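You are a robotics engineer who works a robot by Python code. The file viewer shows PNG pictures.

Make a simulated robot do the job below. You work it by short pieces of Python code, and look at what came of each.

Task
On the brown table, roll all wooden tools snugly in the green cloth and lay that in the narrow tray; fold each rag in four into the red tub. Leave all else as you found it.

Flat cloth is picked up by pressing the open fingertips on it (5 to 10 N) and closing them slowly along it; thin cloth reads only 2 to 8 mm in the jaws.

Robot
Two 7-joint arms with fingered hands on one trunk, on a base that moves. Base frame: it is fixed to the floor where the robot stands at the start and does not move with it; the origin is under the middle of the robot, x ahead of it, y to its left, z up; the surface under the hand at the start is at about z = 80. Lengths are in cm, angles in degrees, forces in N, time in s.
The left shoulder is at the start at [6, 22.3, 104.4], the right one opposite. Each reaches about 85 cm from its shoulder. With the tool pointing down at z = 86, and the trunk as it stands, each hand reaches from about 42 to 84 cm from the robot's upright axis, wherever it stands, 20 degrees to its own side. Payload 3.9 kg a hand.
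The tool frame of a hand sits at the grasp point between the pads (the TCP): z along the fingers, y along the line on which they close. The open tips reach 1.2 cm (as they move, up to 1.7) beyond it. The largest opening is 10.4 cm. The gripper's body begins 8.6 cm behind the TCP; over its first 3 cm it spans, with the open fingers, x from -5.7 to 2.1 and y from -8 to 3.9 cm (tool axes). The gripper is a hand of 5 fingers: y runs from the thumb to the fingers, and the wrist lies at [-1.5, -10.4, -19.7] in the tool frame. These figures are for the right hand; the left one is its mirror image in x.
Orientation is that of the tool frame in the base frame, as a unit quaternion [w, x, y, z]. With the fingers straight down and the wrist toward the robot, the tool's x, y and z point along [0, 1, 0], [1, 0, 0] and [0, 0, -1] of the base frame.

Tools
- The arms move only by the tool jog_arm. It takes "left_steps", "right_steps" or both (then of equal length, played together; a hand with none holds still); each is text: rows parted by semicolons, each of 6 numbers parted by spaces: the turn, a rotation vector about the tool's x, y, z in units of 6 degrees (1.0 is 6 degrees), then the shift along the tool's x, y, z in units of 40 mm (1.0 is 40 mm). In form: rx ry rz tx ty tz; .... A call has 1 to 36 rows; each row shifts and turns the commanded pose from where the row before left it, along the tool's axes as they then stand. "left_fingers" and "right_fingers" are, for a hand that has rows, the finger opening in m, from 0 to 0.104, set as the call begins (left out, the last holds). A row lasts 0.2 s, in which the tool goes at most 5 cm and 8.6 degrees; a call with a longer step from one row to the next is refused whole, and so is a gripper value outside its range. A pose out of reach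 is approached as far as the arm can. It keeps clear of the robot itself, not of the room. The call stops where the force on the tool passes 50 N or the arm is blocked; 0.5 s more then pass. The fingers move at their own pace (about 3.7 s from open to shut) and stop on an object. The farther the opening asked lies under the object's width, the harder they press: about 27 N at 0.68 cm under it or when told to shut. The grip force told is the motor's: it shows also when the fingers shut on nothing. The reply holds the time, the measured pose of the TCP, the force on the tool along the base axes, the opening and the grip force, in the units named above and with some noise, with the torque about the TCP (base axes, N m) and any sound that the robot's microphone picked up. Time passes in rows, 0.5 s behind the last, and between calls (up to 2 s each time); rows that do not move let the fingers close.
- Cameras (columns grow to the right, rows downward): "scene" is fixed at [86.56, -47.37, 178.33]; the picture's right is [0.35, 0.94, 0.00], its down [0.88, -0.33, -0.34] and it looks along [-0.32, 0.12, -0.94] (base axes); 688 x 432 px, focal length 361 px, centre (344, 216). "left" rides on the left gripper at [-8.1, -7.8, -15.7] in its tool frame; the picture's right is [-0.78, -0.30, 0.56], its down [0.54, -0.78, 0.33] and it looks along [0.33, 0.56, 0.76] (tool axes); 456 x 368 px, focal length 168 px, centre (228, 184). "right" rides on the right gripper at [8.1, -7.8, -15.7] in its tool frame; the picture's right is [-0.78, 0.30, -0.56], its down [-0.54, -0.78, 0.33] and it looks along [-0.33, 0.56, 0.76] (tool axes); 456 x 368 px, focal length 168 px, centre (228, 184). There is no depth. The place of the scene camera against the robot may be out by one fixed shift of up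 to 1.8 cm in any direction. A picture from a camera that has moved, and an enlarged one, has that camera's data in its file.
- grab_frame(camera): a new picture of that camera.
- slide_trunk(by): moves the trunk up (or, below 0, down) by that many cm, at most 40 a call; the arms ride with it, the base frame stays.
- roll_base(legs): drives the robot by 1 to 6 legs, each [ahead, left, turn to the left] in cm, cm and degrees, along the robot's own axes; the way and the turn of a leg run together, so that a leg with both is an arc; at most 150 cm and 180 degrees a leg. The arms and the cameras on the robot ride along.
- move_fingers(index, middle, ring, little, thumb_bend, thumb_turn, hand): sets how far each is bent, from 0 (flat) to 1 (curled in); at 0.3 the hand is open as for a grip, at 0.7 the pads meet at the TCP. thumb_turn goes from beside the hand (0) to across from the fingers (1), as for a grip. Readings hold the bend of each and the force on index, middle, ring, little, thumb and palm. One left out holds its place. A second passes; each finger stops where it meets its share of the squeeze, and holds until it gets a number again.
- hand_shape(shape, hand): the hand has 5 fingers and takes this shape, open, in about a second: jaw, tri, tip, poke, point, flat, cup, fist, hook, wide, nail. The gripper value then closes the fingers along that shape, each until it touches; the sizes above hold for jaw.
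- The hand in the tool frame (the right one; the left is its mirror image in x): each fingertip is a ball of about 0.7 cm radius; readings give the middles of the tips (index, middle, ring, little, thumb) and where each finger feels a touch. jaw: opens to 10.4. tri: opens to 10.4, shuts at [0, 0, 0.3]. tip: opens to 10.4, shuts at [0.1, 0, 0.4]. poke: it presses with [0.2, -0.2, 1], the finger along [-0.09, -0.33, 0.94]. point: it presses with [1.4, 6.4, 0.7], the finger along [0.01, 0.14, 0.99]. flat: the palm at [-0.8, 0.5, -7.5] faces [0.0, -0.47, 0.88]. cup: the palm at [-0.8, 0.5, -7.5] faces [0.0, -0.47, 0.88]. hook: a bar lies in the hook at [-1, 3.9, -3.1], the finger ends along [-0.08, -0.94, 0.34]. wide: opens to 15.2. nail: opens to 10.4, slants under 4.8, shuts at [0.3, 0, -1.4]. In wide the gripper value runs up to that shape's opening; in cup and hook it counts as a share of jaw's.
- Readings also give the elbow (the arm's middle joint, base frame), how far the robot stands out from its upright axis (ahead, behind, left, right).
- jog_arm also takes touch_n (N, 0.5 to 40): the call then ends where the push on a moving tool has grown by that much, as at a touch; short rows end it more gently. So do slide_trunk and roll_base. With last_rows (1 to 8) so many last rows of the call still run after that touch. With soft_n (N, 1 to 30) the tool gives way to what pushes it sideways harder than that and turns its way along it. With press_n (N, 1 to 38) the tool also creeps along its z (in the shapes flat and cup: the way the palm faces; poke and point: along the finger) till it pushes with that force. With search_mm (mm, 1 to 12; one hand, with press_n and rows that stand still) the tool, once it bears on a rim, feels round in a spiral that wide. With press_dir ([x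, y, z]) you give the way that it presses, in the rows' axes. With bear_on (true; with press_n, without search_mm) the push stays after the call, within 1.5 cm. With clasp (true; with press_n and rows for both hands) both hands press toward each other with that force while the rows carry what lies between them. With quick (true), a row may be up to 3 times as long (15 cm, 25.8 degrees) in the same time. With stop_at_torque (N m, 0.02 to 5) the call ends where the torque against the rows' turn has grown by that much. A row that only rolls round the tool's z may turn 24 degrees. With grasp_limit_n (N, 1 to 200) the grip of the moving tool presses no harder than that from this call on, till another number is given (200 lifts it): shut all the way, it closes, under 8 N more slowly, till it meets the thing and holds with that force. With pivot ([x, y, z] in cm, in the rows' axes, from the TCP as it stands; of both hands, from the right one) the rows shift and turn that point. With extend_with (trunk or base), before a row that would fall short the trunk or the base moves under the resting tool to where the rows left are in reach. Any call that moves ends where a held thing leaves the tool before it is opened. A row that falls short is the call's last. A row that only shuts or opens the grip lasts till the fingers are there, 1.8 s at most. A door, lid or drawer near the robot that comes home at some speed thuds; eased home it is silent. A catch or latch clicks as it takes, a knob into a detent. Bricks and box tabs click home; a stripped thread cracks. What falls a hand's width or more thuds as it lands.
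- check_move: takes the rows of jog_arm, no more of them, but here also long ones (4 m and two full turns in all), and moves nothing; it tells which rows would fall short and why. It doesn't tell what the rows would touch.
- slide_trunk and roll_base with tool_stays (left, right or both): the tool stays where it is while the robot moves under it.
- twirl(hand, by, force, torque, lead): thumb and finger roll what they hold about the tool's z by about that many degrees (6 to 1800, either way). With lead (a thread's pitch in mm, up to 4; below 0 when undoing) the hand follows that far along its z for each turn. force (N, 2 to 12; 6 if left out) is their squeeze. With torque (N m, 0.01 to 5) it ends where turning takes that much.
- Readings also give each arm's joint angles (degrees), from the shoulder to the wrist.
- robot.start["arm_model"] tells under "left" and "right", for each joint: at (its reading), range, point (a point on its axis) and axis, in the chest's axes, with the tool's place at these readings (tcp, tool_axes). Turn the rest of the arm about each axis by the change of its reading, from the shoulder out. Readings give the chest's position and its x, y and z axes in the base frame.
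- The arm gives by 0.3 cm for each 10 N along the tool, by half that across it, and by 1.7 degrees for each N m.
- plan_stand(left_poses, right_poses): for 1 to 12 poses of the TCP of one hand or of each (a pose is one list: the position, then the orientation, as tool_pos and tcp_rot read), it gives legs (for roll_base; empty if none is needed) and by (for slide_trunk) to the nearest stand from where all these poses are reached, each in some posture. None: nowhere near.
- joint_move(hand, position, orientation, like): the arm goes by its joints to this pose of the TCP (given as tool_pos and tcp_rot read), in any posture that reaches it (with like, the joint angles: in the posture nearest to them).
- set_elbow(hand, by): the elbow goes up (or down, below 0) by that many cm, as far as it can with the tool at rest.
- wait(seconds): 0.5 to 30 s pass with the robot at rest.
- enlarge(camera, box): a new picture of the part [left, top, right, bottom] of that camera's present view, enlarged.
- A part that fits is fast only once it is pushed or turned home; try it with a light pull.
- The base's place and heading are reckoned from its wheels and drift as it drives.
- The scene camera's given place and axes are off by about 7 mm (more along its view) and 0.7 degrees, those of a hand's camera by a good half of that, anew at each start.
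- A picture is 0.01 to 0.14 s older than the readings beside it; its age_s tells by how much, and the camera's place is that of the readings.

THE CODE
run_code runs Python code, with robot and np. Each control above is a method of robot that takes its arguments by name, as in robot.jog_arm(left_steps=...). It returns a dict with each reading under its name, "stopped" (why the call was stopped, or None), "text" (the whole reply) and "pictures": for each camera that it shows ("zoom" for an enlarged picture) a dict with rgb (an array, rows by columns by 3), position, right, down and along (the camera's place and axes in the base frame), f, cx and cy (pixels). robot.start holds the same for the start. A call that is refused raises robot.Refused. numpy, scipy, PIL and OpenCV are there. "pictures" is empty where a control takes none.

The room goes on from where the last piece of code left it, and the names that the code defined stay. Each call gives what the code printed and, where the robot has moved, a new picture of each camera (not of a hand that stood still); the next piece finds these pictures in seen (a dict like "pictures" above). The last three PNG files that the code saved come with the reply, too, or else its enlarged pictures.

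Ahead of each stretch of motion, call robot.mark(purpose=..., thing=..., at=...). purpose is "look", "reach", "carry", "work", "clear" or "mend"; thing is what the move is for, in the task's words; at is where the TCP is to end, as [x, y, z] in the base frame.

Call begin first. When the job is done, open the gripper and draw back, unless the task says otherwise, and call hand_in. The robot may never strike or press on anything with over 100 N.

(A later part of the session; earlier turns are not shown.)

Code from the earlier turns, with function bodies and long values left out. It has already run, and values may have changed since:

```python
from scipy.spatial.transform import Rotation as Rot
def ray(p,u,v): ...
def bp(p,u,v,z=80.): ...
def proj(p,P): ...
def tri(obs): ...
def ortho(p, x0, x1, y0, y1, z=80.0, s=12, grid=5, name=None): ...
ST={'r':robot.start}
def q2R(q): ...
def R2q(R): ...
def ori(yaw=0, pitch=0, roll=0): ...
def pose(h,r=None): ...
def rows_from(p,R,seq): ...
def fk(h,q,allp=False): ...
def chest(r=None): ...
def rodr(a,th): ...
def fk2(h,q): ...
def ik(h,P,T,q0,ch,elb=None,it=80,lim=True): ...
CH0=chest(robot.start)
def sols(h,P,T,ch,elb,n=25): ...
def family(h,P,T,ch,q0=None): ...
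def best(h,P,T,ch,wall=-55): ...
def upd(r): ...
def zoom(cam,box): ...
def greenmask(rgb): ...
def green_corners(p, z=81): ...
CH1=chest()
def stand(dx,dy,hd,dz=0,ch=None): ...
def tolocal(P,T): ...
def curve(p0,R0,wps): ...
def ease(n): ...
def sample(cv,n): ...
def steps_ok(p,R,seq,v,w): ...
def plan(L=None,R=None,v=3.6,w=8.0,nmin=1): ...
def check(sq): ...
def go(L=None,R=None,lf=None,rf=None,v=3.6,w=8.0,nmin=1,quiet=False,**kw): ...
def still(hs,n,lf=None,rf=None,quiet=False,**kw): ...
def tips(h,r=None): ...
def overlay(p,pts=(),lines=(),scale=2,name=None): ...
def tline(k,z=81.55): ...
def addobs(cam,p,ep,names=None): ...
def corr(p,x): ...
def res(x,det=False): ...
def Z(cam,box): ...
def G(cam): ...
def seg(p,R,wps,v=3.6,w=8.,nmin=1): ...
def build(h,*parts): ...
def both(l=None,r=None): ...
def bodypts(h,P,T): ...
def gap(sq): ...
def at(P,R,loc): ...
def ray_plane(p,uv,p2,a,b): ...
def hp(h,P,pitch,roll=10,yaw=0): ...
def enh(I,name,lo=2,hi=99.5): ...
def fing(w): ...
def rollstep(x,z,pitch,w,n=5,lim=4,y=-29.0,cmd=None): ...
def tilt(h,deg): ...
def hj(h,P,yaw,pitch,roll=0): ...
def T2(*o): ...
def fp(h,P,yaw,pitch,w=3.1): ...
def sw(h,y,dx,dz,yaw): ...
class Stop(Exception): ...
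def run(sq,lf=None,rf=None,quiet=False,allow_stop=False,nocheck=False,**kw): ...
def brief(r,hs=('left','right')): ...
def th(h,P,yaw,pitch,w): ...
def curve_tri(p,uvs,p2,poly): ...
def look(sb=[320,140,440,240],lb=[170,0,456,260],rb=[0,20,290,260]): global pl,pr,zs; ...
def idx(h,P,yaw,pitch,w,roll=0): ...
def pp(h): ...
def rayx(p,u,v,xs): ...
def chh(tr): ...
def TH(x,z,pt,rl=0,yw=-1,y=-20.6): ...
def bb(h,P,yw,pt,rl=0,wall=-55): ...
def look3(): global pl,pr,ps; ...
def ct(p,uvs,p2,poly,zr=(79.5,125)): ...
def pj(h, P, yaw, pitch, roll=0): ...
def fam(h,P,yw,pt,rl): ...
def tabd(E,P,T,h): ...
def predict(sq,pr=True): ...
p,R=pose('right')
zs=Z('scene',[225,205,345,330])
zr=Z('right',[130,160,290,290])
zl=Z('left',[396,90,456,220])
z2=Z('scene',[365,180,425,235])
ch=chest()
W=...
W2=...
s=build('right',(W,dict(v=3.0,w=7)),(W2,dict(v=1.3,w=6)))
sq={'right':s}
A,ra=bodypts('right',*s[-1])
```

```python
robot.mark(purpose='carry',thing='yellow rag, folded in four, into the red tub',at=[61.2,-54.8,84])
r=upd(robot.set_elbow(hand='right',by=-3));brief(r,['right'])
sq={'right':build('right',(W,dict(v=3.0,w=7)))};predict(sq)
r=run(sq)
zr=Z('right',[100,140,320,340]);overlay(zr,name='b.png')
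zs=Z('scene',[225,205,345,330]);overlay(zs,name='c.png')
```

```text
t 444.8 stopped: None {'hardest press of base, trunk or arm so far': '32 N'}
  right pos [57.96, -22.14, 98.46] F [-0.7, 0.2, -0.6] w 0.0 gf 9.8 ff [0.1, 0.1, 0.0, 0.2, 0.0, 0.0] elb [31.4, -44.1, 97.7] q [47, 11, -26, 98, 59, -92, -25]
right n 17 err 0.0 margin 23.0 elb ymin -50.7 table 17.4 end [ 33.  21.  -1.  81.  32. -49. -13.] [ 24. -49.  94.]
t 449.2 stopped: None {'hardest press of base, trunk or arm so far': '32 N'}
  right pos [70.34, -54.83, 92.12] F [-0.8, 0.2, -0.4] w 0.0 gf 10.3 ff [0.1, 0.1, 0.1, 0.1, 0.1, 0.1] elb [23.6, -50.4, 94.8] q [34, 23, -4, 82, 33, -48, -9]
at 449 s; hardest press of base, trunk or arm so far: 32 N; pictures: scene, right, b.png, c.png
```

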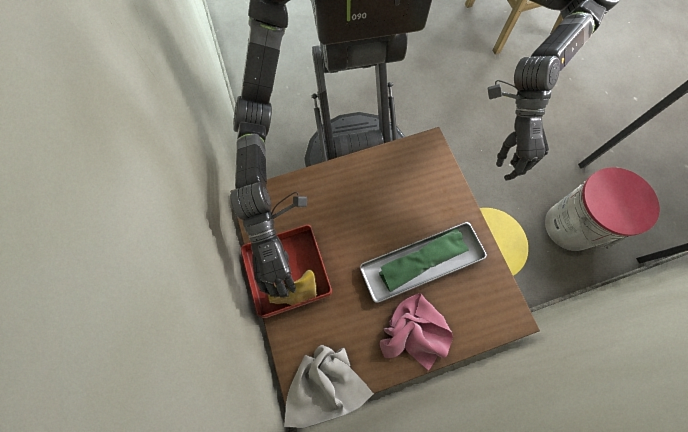

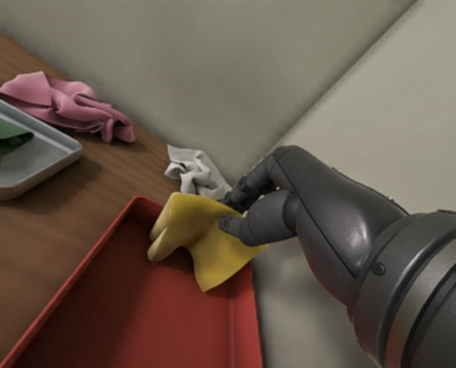

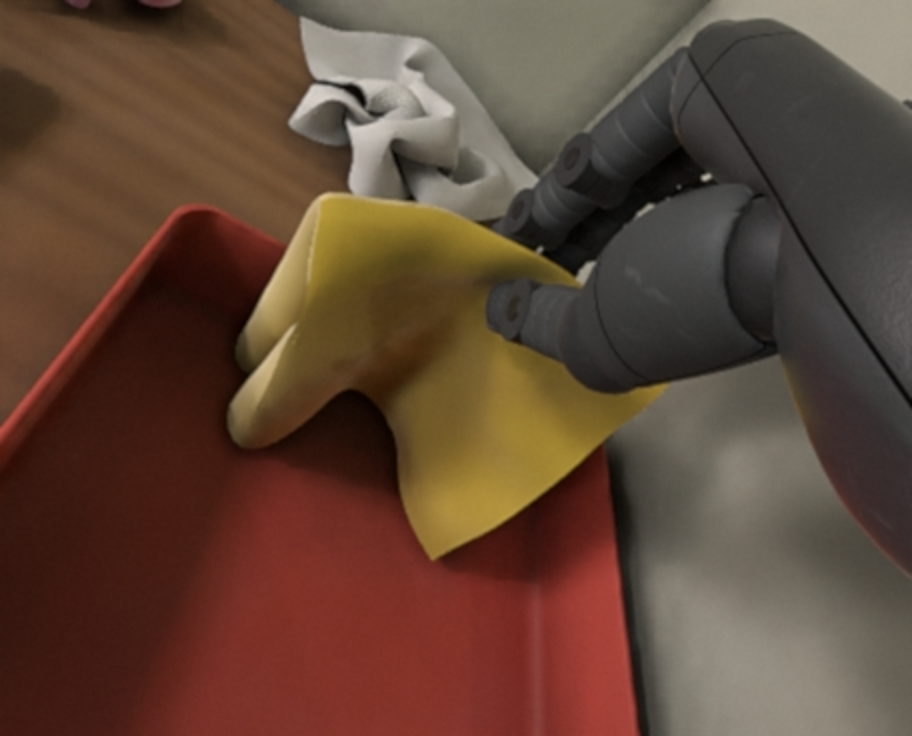

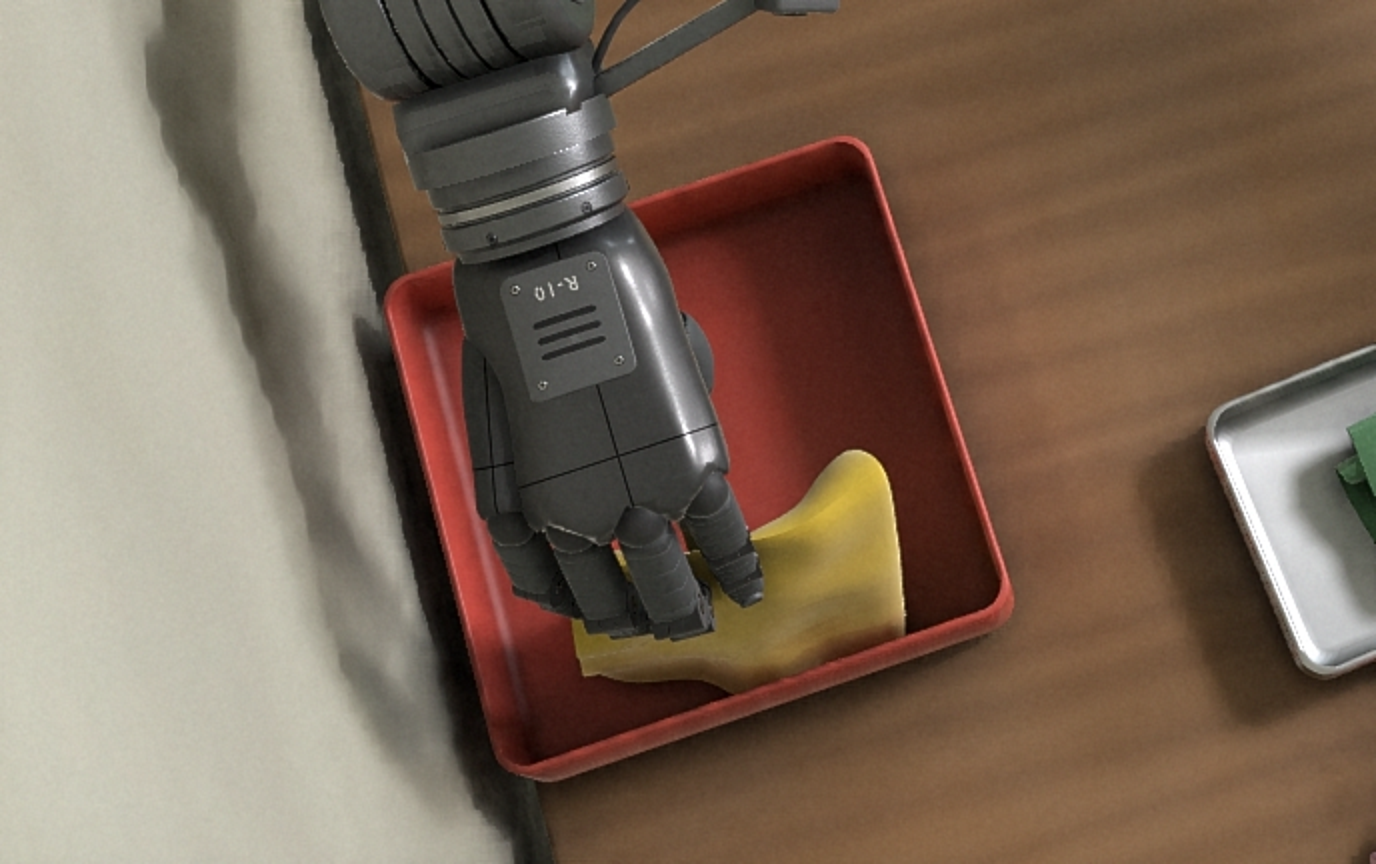

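```python
W2=[(np.array([68,-54.8,89.6]),ori(-2,30,0)),(np.array([64,-54.8,87.2]),ori(-2,24,0)),(np.array([61.2,-54.8,84]),ori(-2,9,0))]
sq={'right':build('right',(W2,dict(v=1.1,w=4)))};predict(sq)
r=run(sq)
zr=Z('right',[100,120,320,340]);overlay(zr,name='b.png')
zs=Z('scene',[225,205,345,330]);overlay(zs,name='c.png')
```

```text
right n 18 err 0.0 margin 46.0 elb ymin -51.7 table 16.8 end [ 25.  28.  -5.  88.  33. -64.  -5.] [ 19. -52.  93.]
t 453.1 stopped: None {'hardest press of base, trunk or arm so far': '32 N'}
  right pos [61.28, -54.68, 83.99] F [-0.6, 0.1, -0.2] w 0.0 gf 9.5 ff [0.0, 0.0, 0.0, 0.0, 0.0, 0.0] elb [18.8, -51.8, 93.3] q [24, 28, -5, 89, 32, -63, -4]
at 453 s; hardest press of base, trunk or arm so far: 32 N; pictures: scene, right, b.png, c.png
```

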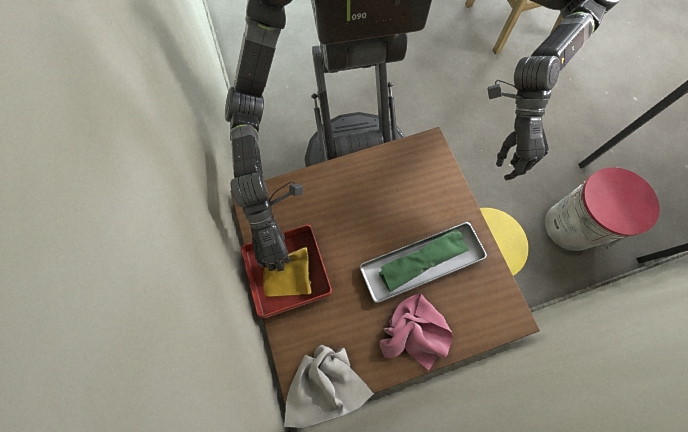

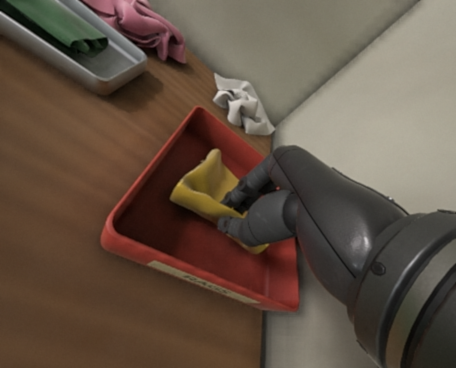

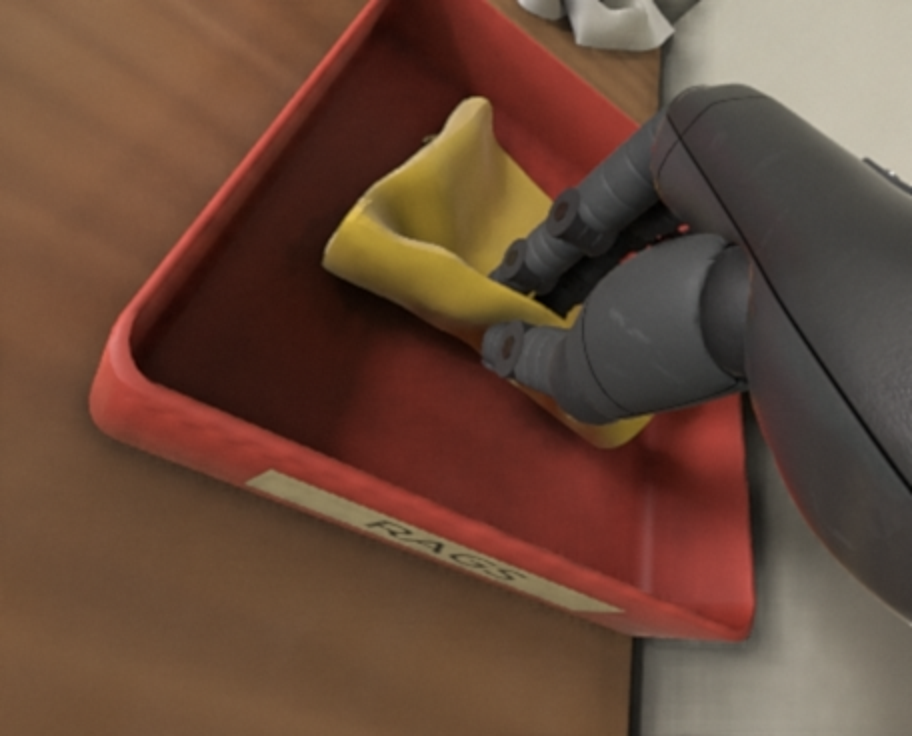

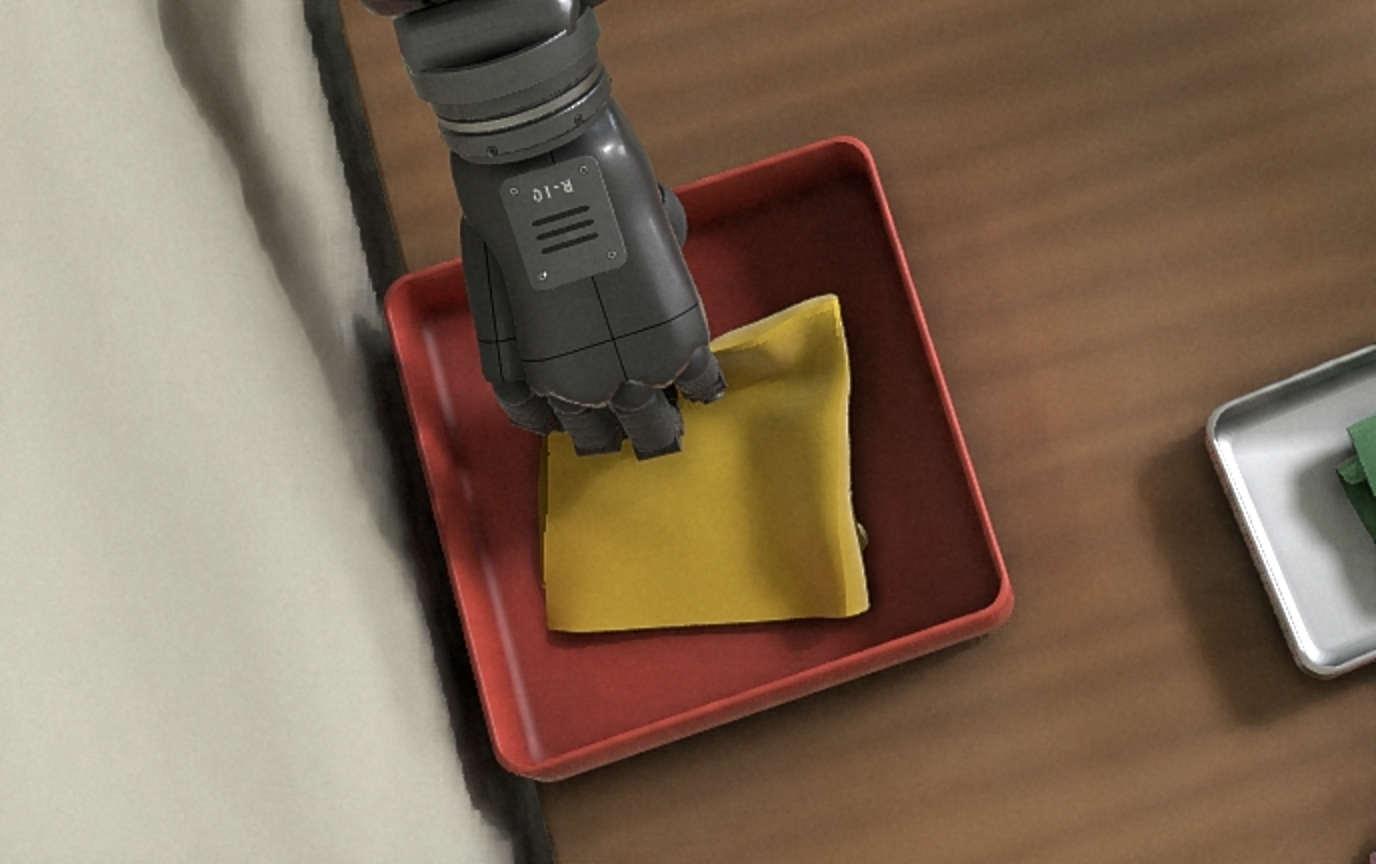

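```python
robot.mark(purpose='clear',thing='yellow rag in the red tub',at=[64,-44,98])
p,R=pose('right')
sq={'right':build('right',4,([(p+np.array([-.6,0,2.2]),ori(-2,5,0)),(p+np.array([-1.8,0,5]),ori(-2,5,0)),(np.array([61,-51,95]),ori(0,10,0)),(np.array([64,-41,99]),ori(0,15,0))],dict(v=2.0,w=5)))};predict(sq)
r=run(sq,rf=2.6)
zr=Z('right',[200,180,456,368]);overlay(zr,name='b.png')
zs=Z('scene',[235,215,345,325]);overlay(zs,name='c.png')
```

```text
right n 19 err 0.0 margin 32.0 elb ymin -53.5 table 17.5 end [ 38.  19. -15. 106.  22. -83.  12.] [ 27. -48.  96.]
t 458.6 stopped: None {'hardest press of base, trunk or arm so far': '32 N'}
  right pos [64.04, -41.05, 98.95] F [-0.5, 0.3, -0.2] w 2.78 gf 0.0 ff [0.0, 0.1, 0.0, 0.0, 0.0, 0.0] elb [26.6, -48.2, 95.5] q [38, 19, -15, 106, 21, -84, 12]
at 459 s; hardest press of base, trunk or arm so far: 32 N; pictures: scene, right, b.png, c.png
```

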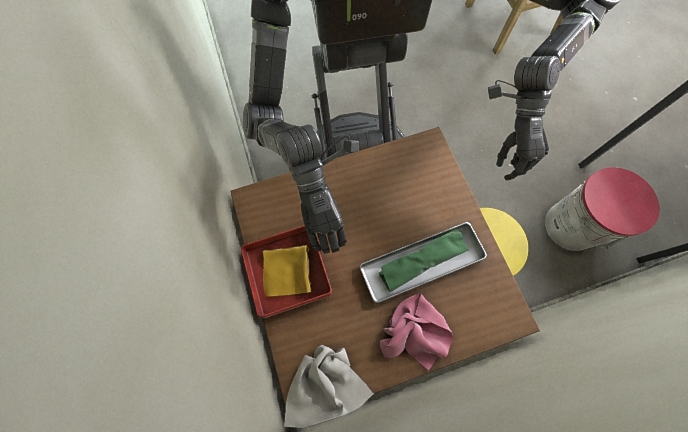

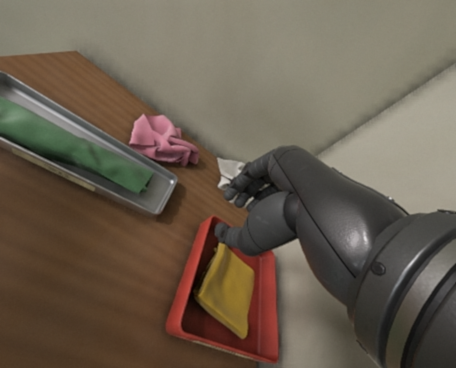

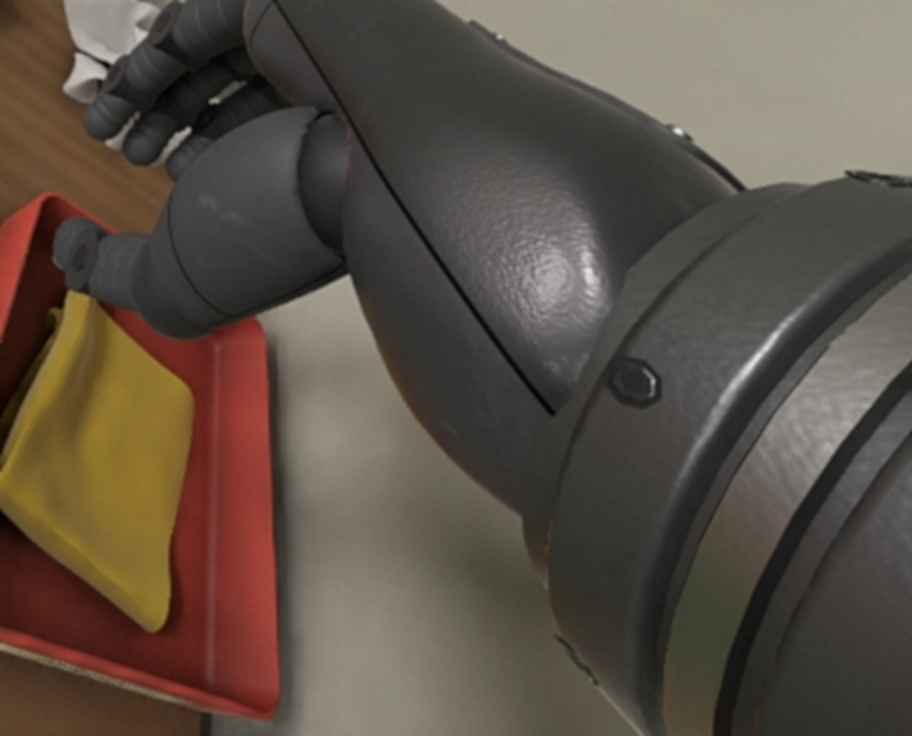

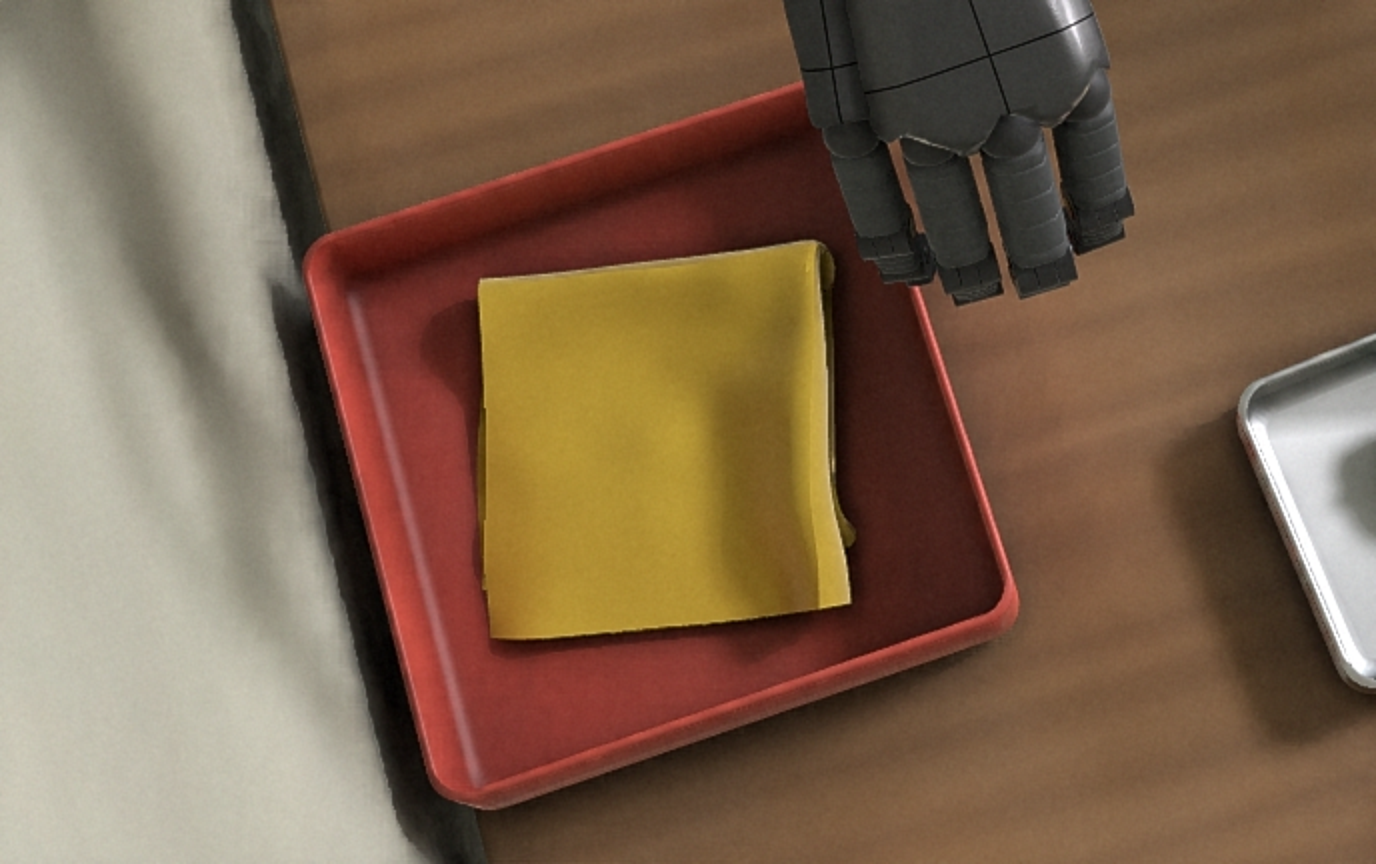

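```python
zr=Z('right',[180,235,270,345]);overlay(zr,name='b.png')
z2=Z('scene',[255,238,325,302]);overlay(z2,name='c.png')
print(T2((zr,0,0),(z2,0,0))[1])
print([bp(zs,u/2,v/2,81.5).round(1).tolist() for u,v in [(479,279),(820,241),(851,603),(491,639)]])
```

```text
[13.02, 13.02]
[[56.2, -59.5, 81.5], [58.9, -48.0, 81.5], [71.2, -50.9, 81.5], [68.2, -62.5, 81.5]]
at 459 s; hardest press of base, trunk or arm so far: 32 N; pictures: b.png, c.png
```

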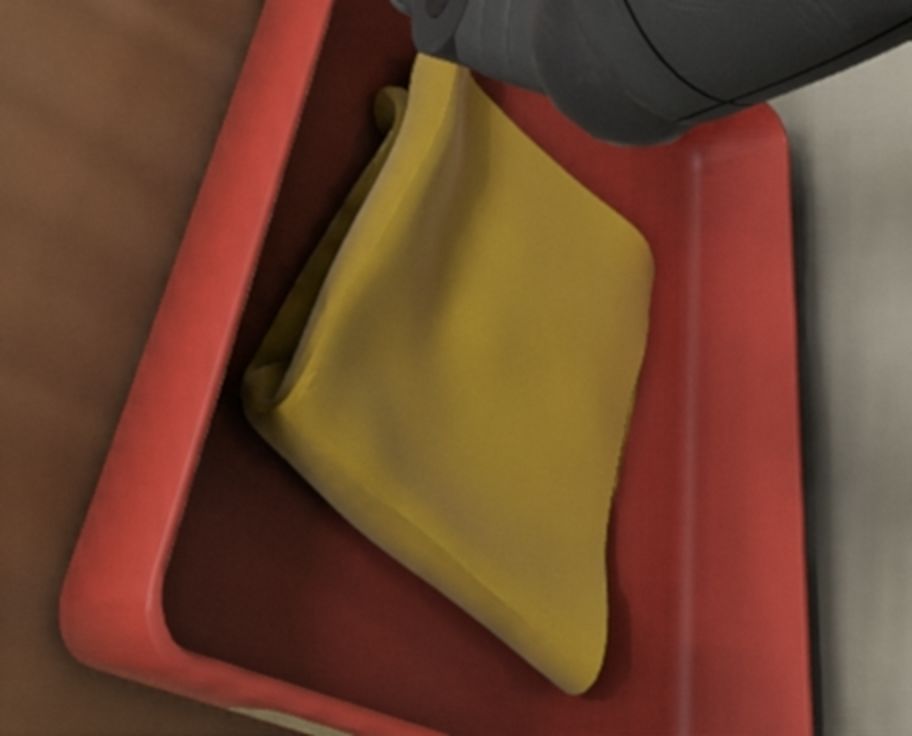

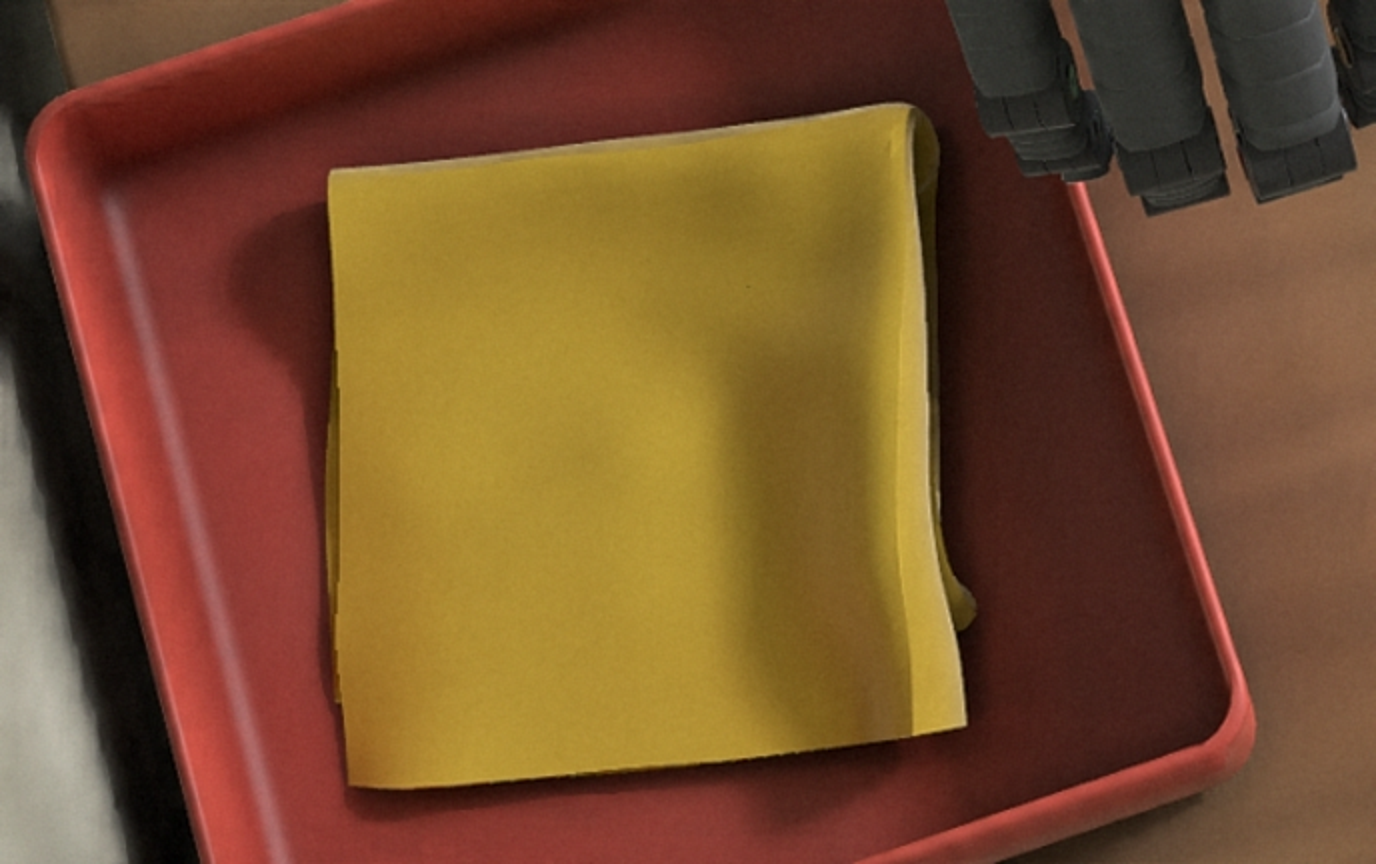

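```python
zs=Z('scene',[370,285,465,378]);overlay(zs,name='c.png')
zr=Z('right',[120,100,210,180]);overlay(zr,name='b.png')
zl=Z('left',[280,60,370,135]);overlay(zl,name='a.png')
```

```text
at 459 s; hardest press of base, trunk or arm so far: 32 N; pictures: c.png, b.png, a.png
```

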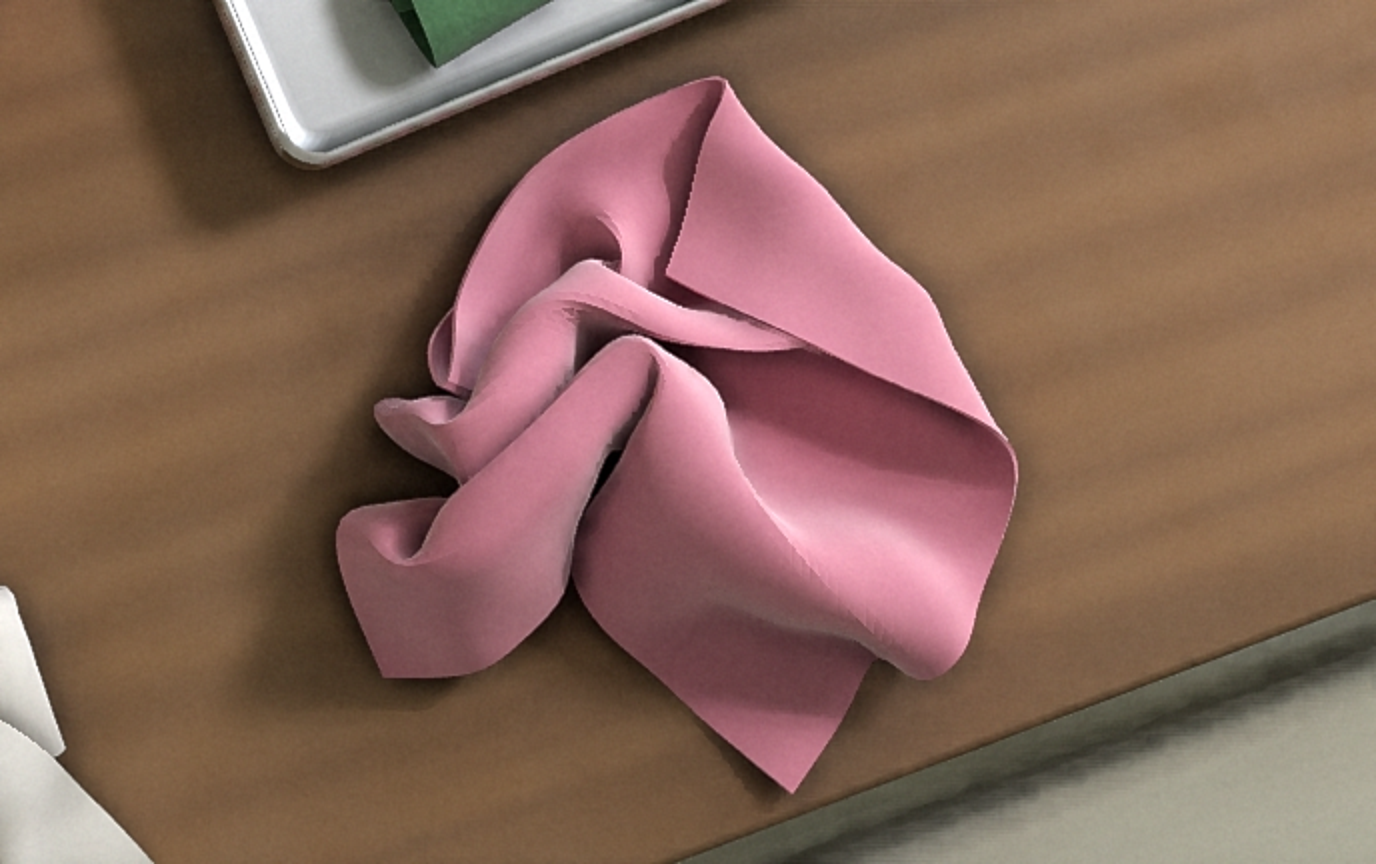

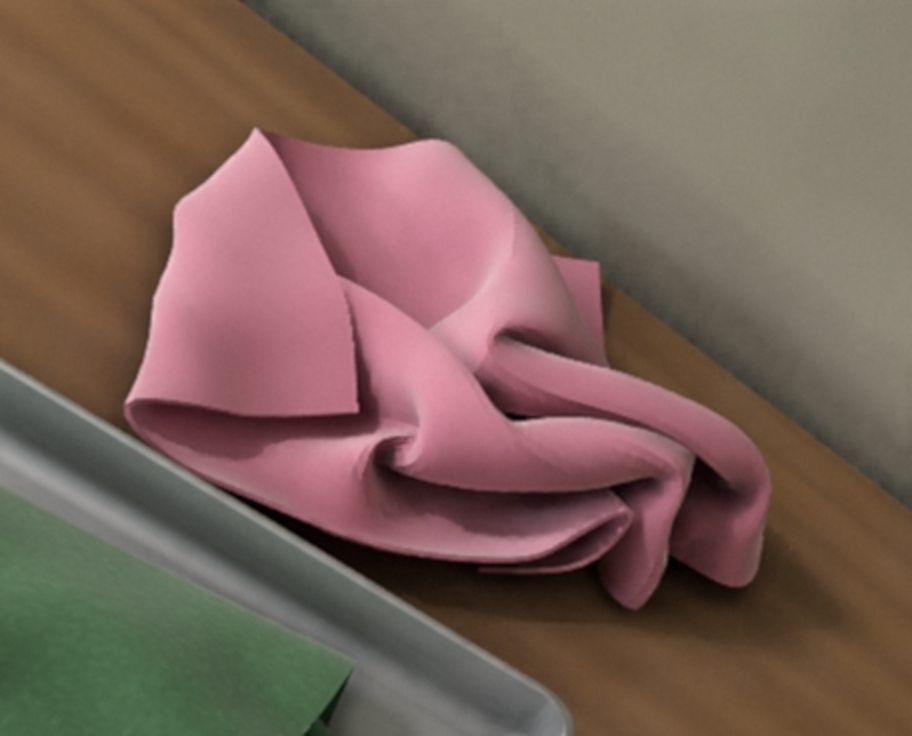

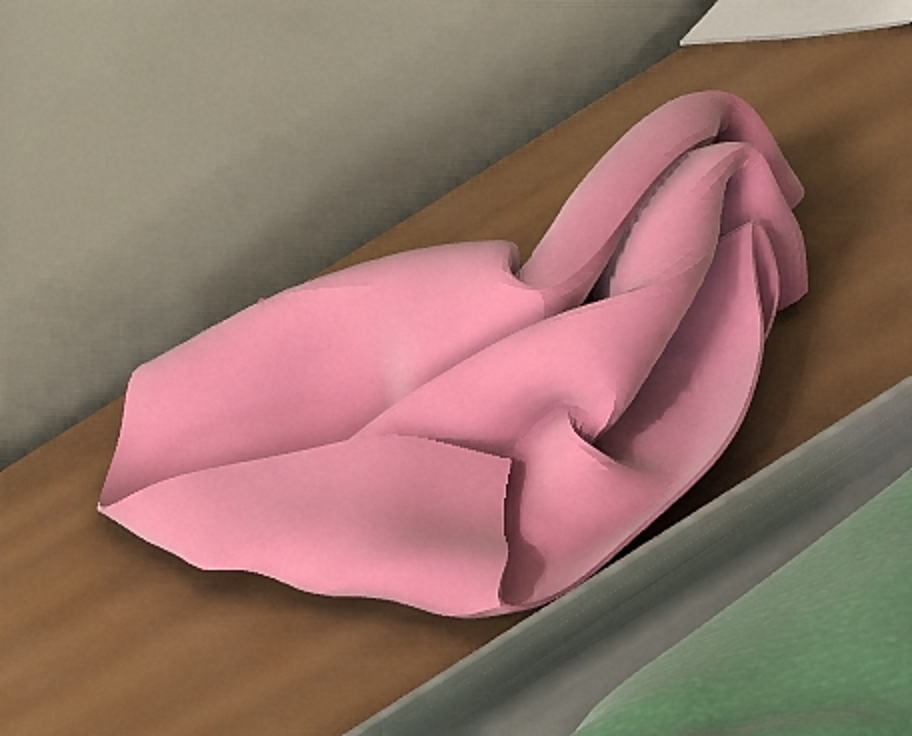

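```python
print('A',T2((zs,667,273),(zr,358,412),(zl,510,460)))
print('near edge',ct(zs,[(680,230),(690,195),(705,135),(724,82)],zr,[(358,412),(280,415),(230,413),(180,404),(130,402)]))
print('far edge',ct(zs,[(700,290),(750,316),(805,345),(900,385)],zr,[(358,412),(355,350),(345,295),(335,272),(310,215),(285,165),(256,130)]))
print('near hem',ct(zs,[(660,95),(600,122),(540,163),(490,225),(460,290)],zr,[(128,412),(150,445),(210,480),(270,510),(330,532),(420,555),(500,560),(550,553),(590,525),(620,505)]))
print('dimple',T2((zs,620,255),(zr,400,438),(zl,580,410)))
print('ridge',ct(zs,[(600,262),(560,290),(520,310)],zr,[(415,470),(470,450),(520,425),(600,420)]))
print({k:v for k,v in ST['r'].items() if 'stand' in k or 'out' in k})
ch0=ch
for tr in (14,6,0,-6,-12):
    ch=chh(tr)
    print(tr,[bb('right',[86,-26,82],*o) for o in ((45,20,0),(30,25,0),(45,25,-15),(20,25,0))])
ch=ch0
```

```text
A ([85.9, -27.53, 81.41], [0.05, 0.06, 0.03])
near edge [([84.9, -26.6, 81.1], 0), ([84.2, -25.9, 81.0], 0), ([82.8, -24.9, 81.4], 0), ([81.7, -23.9, 81.4], 0)]
far edge [([86.6, -26.9, 82.0], 0), ([87.7, -26.0, 82.4], 0), ([88.9, -24.9, 82.4], 0), ([90.8, -23.0, 82.5], 0)]
near hem [([81.3, -25.6, 80.9], 0), ([81.5, -27.5, 81.0], 0), ([81.9, -29.6, 81.4], 0), ([83.0, -31.6, 81.6], 0), ([84.3, -33.1, 81.8], 0)]
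dimple ([85.02, -28.78, 82.32], [0.1, 0.14, 0.07])
ridge [([85.0, -29.2, 81.7], 18), ([85.3, -30.9, 84.0], 0), ([85.4, -32.4, 85.9], 0)]
{"right joints allow a turn about the tool's z of": [100.0, -190.0], 'stands out': [63.0, 36.0, 60.0, 39.0]}
14 [None, None, None, None]
6 [None, None, None, None]
0 [None, None, None, None]
-6 [None, None, None, None]
-12 [None, None, None, None]
at 459 s; hardest press of base, trunk or arm so far: 32 N; pictures: none, as the robot has not moved
```

```python
print(chest(), CH0, CH1)
def P7(P,R):
    q=Rot.from_matrix(R).as_quat();return list(map(float,P))+[q[3],q[0],q[1],q[2]]
for o in ((45,20,0),(30,25,0),(45,25,-15),(20,25,0)):
    a=robot.plan_stand(right_poses=[P7([86,-26,82],ori(*o))]);print(o,a.get('text'))
print([k for k in ST['r']])
```

```text
(array([  8.61, -11.95, 119.3 ]), array([[ 9.842e-01,  1.749e-01,  2.760e-02],
       [-1.748e-01,  9.846e-01, -4.100e-03],
       [-2.790e-02, -8.000e-04,  9.996e-01]])) (array([  2.2 ,  -0.23, 105.05]), array([[ 9.843e-01,  0.000e+00,  1.764e-01],
       [ 4.000e-04,  1.000e+00, -2.200e-03],
       [-1.764e-01,  2.200e-03,  9.843e-01]])) (array([ -2.46,  -0.32, 121.49]), array([[ 9.999e-01,  0.000e+00,  1.620e-02],
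       [ 1.000e-04,  1.000e+00, -2.600e-03],
       [-1.620e-02,  2.600e-03,  9.999e-01]]))
(45, 20, 0) legs: [[0.0, 0.0, 15.0]]
by: -30.0
(30, 25, 0) legs: [[0.0, 0.0, 15.0]]
by: -20.0
(45, 25, -15) legs: [[0.0, 0.0, 15.0]]
by: -20.0
(20, 25, 0) legs: []
by: -30.0
['stopped', 'text', 't', 'left_tool_pos', 'left_tcp_rot', 'left_force', 'left_wrist_torque', 'left_gripper_width', 'left_gripper_force', 'left_shape', 'left_bend', 'left_finger forces', 'left_fingertips', 'left_joint angles', 'left_elbow', 'right_tool_pos', 'right_tcp_rot', 'right_force', 'right_wrist_torque', 'right_gripper_width', 'right_gripper_force', 'right_shape', 'right_bend', 'right_finger forces', 'right_fingertips', 'right_joint angles', 'right_elbow', "right joints allow a turn about the tool's z of", 'trunk travel left (down, up)', 'robot x, y, heading', 'stands out', 'chest position', 'chest axes', 'hardest press of base, trunk or arm so far', 'stops so far', 'pictures']
at 459 s; hardest press of base, trunk or arm so far: 32 N; pictures: scene
```

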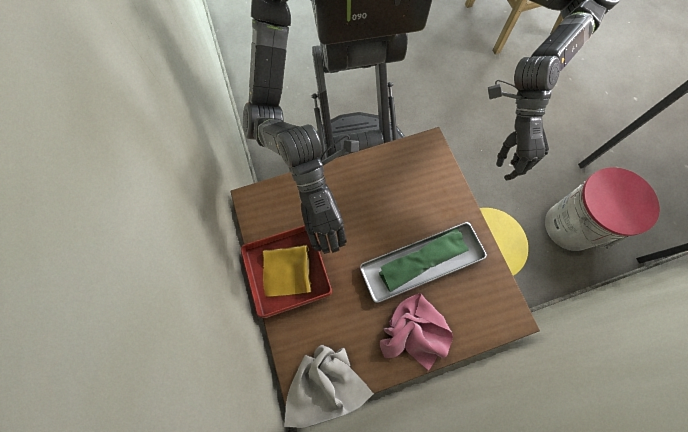

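```python
print(ST['r']['robot x, y, heading'],ST['r']['trunk travel left (down, up)'])
def chx(tr,b=None):
    b=b or ST['r']['robot x, y, heading']
    a=tr/16.;p=CH0[0]*(1-a)+CH1[0]*a;R=Rot.from_euler('y',10.16*(1-a)+.93*a,degrees=True).as_matrix()
    return stand(b[0],b[1],b[2],0,(p,R))
print(chx(14)[0])
for tr in (6,0,-4,-8):
    ch=chx(tr)
    print(tr,'R',[(o,b and (b[2],b[3])) for o in ((20,25,0),(10,28,0),(0,30,0),(20,35,0)) for b in [bb('right',[85.8,-26,82],*o)]])
    print(tr,'L',[(o,b and (b[2],b[3])) for o in ((20,25,0),(10,28,0),(0,30,0),(0,20,0)) for b in [bb('left',[85.8,-26,82],*o)]])
ch=chest()
for h in ('left','right'):
  for o in ((10,28,0),(0,30,0),(20,35,0)):
    a=robot.plan_stand(**{h+'_poses':[P7([85.8,-26,82],ori(*o))]});print(h,o,a.get('text').replace('\n',' '))
```

```text
[10.53, -12.5, -9.9] [-30.8, 8.4]
[  8.62737413 -12.48135562 119.435     ]
6 R [((20, 25, 0), ([42, -43, 103], 30)), ((10, 28, 0), ([42, -43, 102], 31)), ((0, 30, 0), ([42, -42, 102], 29)), ((20, 35, 0), ([41, -45, 101], 34))]
6 L [((20, 25, 0), None), ((10, 28, 0), ([45, -8, 102], 4)), ((0, 30, 0), ([48, -2, 102], 17)), ((0, 20, 0), ([48, -4, 102], 13))]
0 R [((20, 25, 0), ([43, -47, 100], 37)), ((10, 28, 0), ([43, -47, 99], 37)), ((0, 30, 0), ([43, -46, 99], 35)), ((20, 35, 0), ([42, -49, 98], 41))]
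0 L [((20, 25, 0), ([47, -9, 99], 3)), ((10, 28, 0), ([51, -3, 99], 16)), ((0, 30, 0), ([52, 1, 99], 23)), ((0, 20, 0), ([52, 0, 100], 21))]
-4 R [((20, 25, 0), ([44, -49, 98], 40)), ((10, 28, 0), ([44, -49, 97], 40)), ((0, 30, 0), ([44, -47, 97], 37)), ((20, 35, 0), ([43, -51, 96], 44))]
-4 L [((20, 25, 0), ([51, -6, 98], 10)), ((10, 28, 0), ([53, -1, 97], 19)), ((0, 30, 0), ([54, 3, 97], 26)), ((0, 20, 0), ([53, 1, 98], 24))]
-8 R [((20, 25, 0), ([44, -50, 96], 42)), ((10, 28, 0), ([44, -50, 95], 42)), ((0, 30, 0), ([45, -49, 95], 39)), ((20, 35, 0), ([43, -52, 94], 46))]
-8 L [((20, 25, 0), ([53, -5, 96], 13)), ((10, 28, 0), ([54, 0, 95], 21)), ((0, 30, 0), ([55, 3, 95], 28)), ((0, 20, 0), ([55, 2, 96], 25))]
left (10, 28, 0) legs: [[0.0, 0.0, -15.0]] by: -20.0
left (0, 30, 0) legs: [] by: -30.0
left (20, 35, 0) legs: [[7.5, -7.5, 0.0]] by: -20.0
right (10, 28, 0) legs: [] by: -30.0
right (0, 30, 0) legs: [] by: -30.0
right (20, 35, 0) legs: [] by: -30.0
at 459 s; hardest press of base, trunk or arm so far: 32 N; pictures: scene
```

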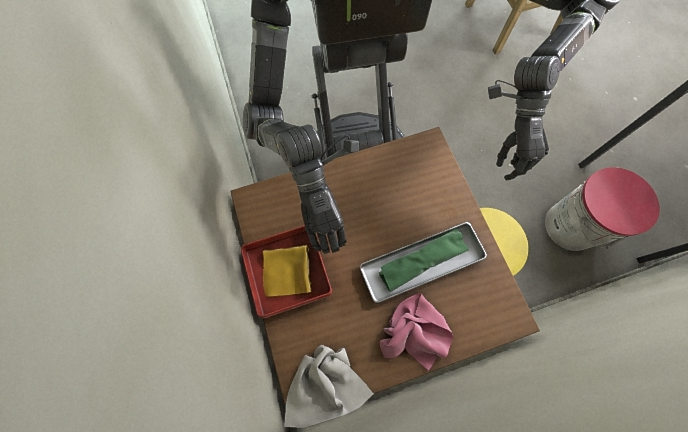

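```python
for tr in (4,2,0):
    ch=chx(tr)
    print(tr,[(o,b and (b[2],b[3])) for o in ((30,13,0),(30,15,-10),(25,15,0)) for b in [bb('right',[85.8,-26,82],*o)]])
robot.mark(purpose='reach',thing='pink rag, top corner',at=[85.9,-25.8,85])
r=upd(robot.slide_trunk(by=-12,tool_stays='both'));brief(r,['left','right'])
r=upd(robot.hand_shape(shape='tip',hand='right'))
ch=chest()
Rp=ori(30,13,0)
sq=plan(None,[(np.array([76,-32,95]),ori(18,15,0)),(np.array([84.8,-26.4,88]),Rp),(np.array([85.7,-25.9,85]),Rp)],v=2.4);predict(sq);print(check(sq))
print(check(plan(None,[(np.array([86,-25.8,81.5]),Rp)])))
```

```text
4 [((30, 13, 0), ([44, -35, 104], 5)), ((30, 15, -10), ([43, -41, 103], 26)), ((25, 15, 0), ([43, -40, 103], 25))]
2 [((30, 13, 0), ([44, -40, 103], 23)), ((30, 15, -10), ([44, -43, 102], 29)), ((25, 15, 0), ([44, -42, 102], 28))]
0 [((30, 13, 0), ([45, -42, 102], 28)), ((30, 15, -10), ([44, -44, 101], 31)), ((25, 15, 0), ([44, -44, 101], 31))]
t 461.0 stopped: None {'hardest press of base, trunk or arm so far': '32 N'}
  left pos [61.91, 4.02, 97.19] F [-0.2, 0.4, 0.2] w 2.51 gf 0.0 ff [0.1, 0.0, 0.0, 0.1, 0.0, 0.0] elb [37.2, 36.1, 102.2] q [73, 69, -43, 130, 62, -80, 62]
  right pos [64.01, -41.04, 99.03] F [-0.3, -0.4, -0.5] w 2.78 gf 0.0 ff [0.0, 0.0, 0.0, 0.1, 0.0, 0.0] elb [35.8, -49.3, 88.9] q [61, 18, -12, 112, 26, -105, 15]
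right n 16 err 0.0 margin 11.0 elb ymin -48.8 table 9.0 end [ 81.  -6. -21.  29.  42. -55. -30.] [ 44. -37.  98.]
every row is in reach
every row is in reach
at 462 s; hardest press of base, trunk or arm so far: 32 N; pictures: scene, right
```

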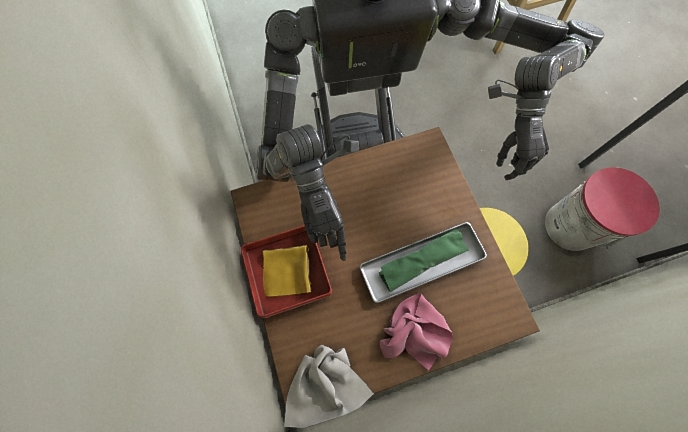

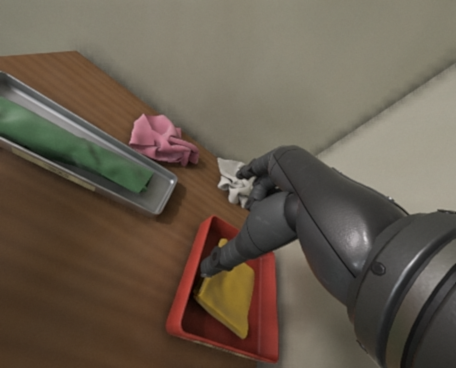

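```python
def predict(sq,pr=True):
    worst=0;bad=False
    for h,s in sq.items():
        q=np.array(ST['r'][h+'_joint angles']);ch=chest();o=[];d0=tabd(ST['r'][h+'_elbow'],*pose(h),h)[0]
        for P,T in s:
            q,e,E,m=ik(h,P,T,q,ch,it=20);o.append((e,m,E[1],E[2],tabd(E,P,T,h)[0]))
        o=np.array(o)
        if pr:print(h,'n',len(s),'err',o[:,0].max().round(2),'margin',o[:,1].min().round(0),'elb ymin',o[:,2].min().round(1),'table',o[:,4].min().round(1),'(now %.1f)'%d0,'end',q.round(0),E.round(0))
        if h=='right':worst=o[:,2].min()
        if o[:,4].min()<min(10.5,d0-.2):bad=o[:,4].min()
    if not pr and bad: raise Stop('forearm near table %.1f'%bad)
    return worst
Rp=ori(30,14,-4)
sq=plan(None,[(np.array([76,-32,95]),ori(18,15,0)),(np.array([84.8,-26.4,88]),Rp),(np.array([85.7,-25.9,84.8]),Rp)],v=2.4);predict(sq)
r=run(sq,rf=3.2)
print(tips('right').round(2))
zr=Z('right',[150,150,290,290]);overlay(zr,name='b.png')
zl=Z('left',[280,50,380,135]);overlay(zl,name='a.png')
```

```text
right n 16 err 0.0 margin 11.0 elb ymin -48.8 table 9.0 (now 8.8) end [ 78.  -5. -23.  36.  39. -55. -28.] [ 43. -37.  97.]
t 465.7 stopped: None {'hardest press of base, trunk or arm so far': '32 N'}
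  right pos [85.67, -25.79, 84.84] F [-0.7, 0.3, -0.6] w 3.05 gf 0.1 ff [0.0, 0.0, 0.0, 0.0, 0.0, 0.0] elb [43.2, -38.9, 97.3] q [79, -1, -36, 37, 49, -52, -23]
[[ 87.7  -24.68  84.95]
 [ 84.61 -27.05  89.35]
 [ 84.92 -28.78  90.3 ]
 [ 85.39 -29.79  90.94]
 [ 83.74 -26.96  84.  ]]
at 466 s; hardest press of base, trunk or arm so far: 32 N; pictures: scene, right, b.png, a.png
```

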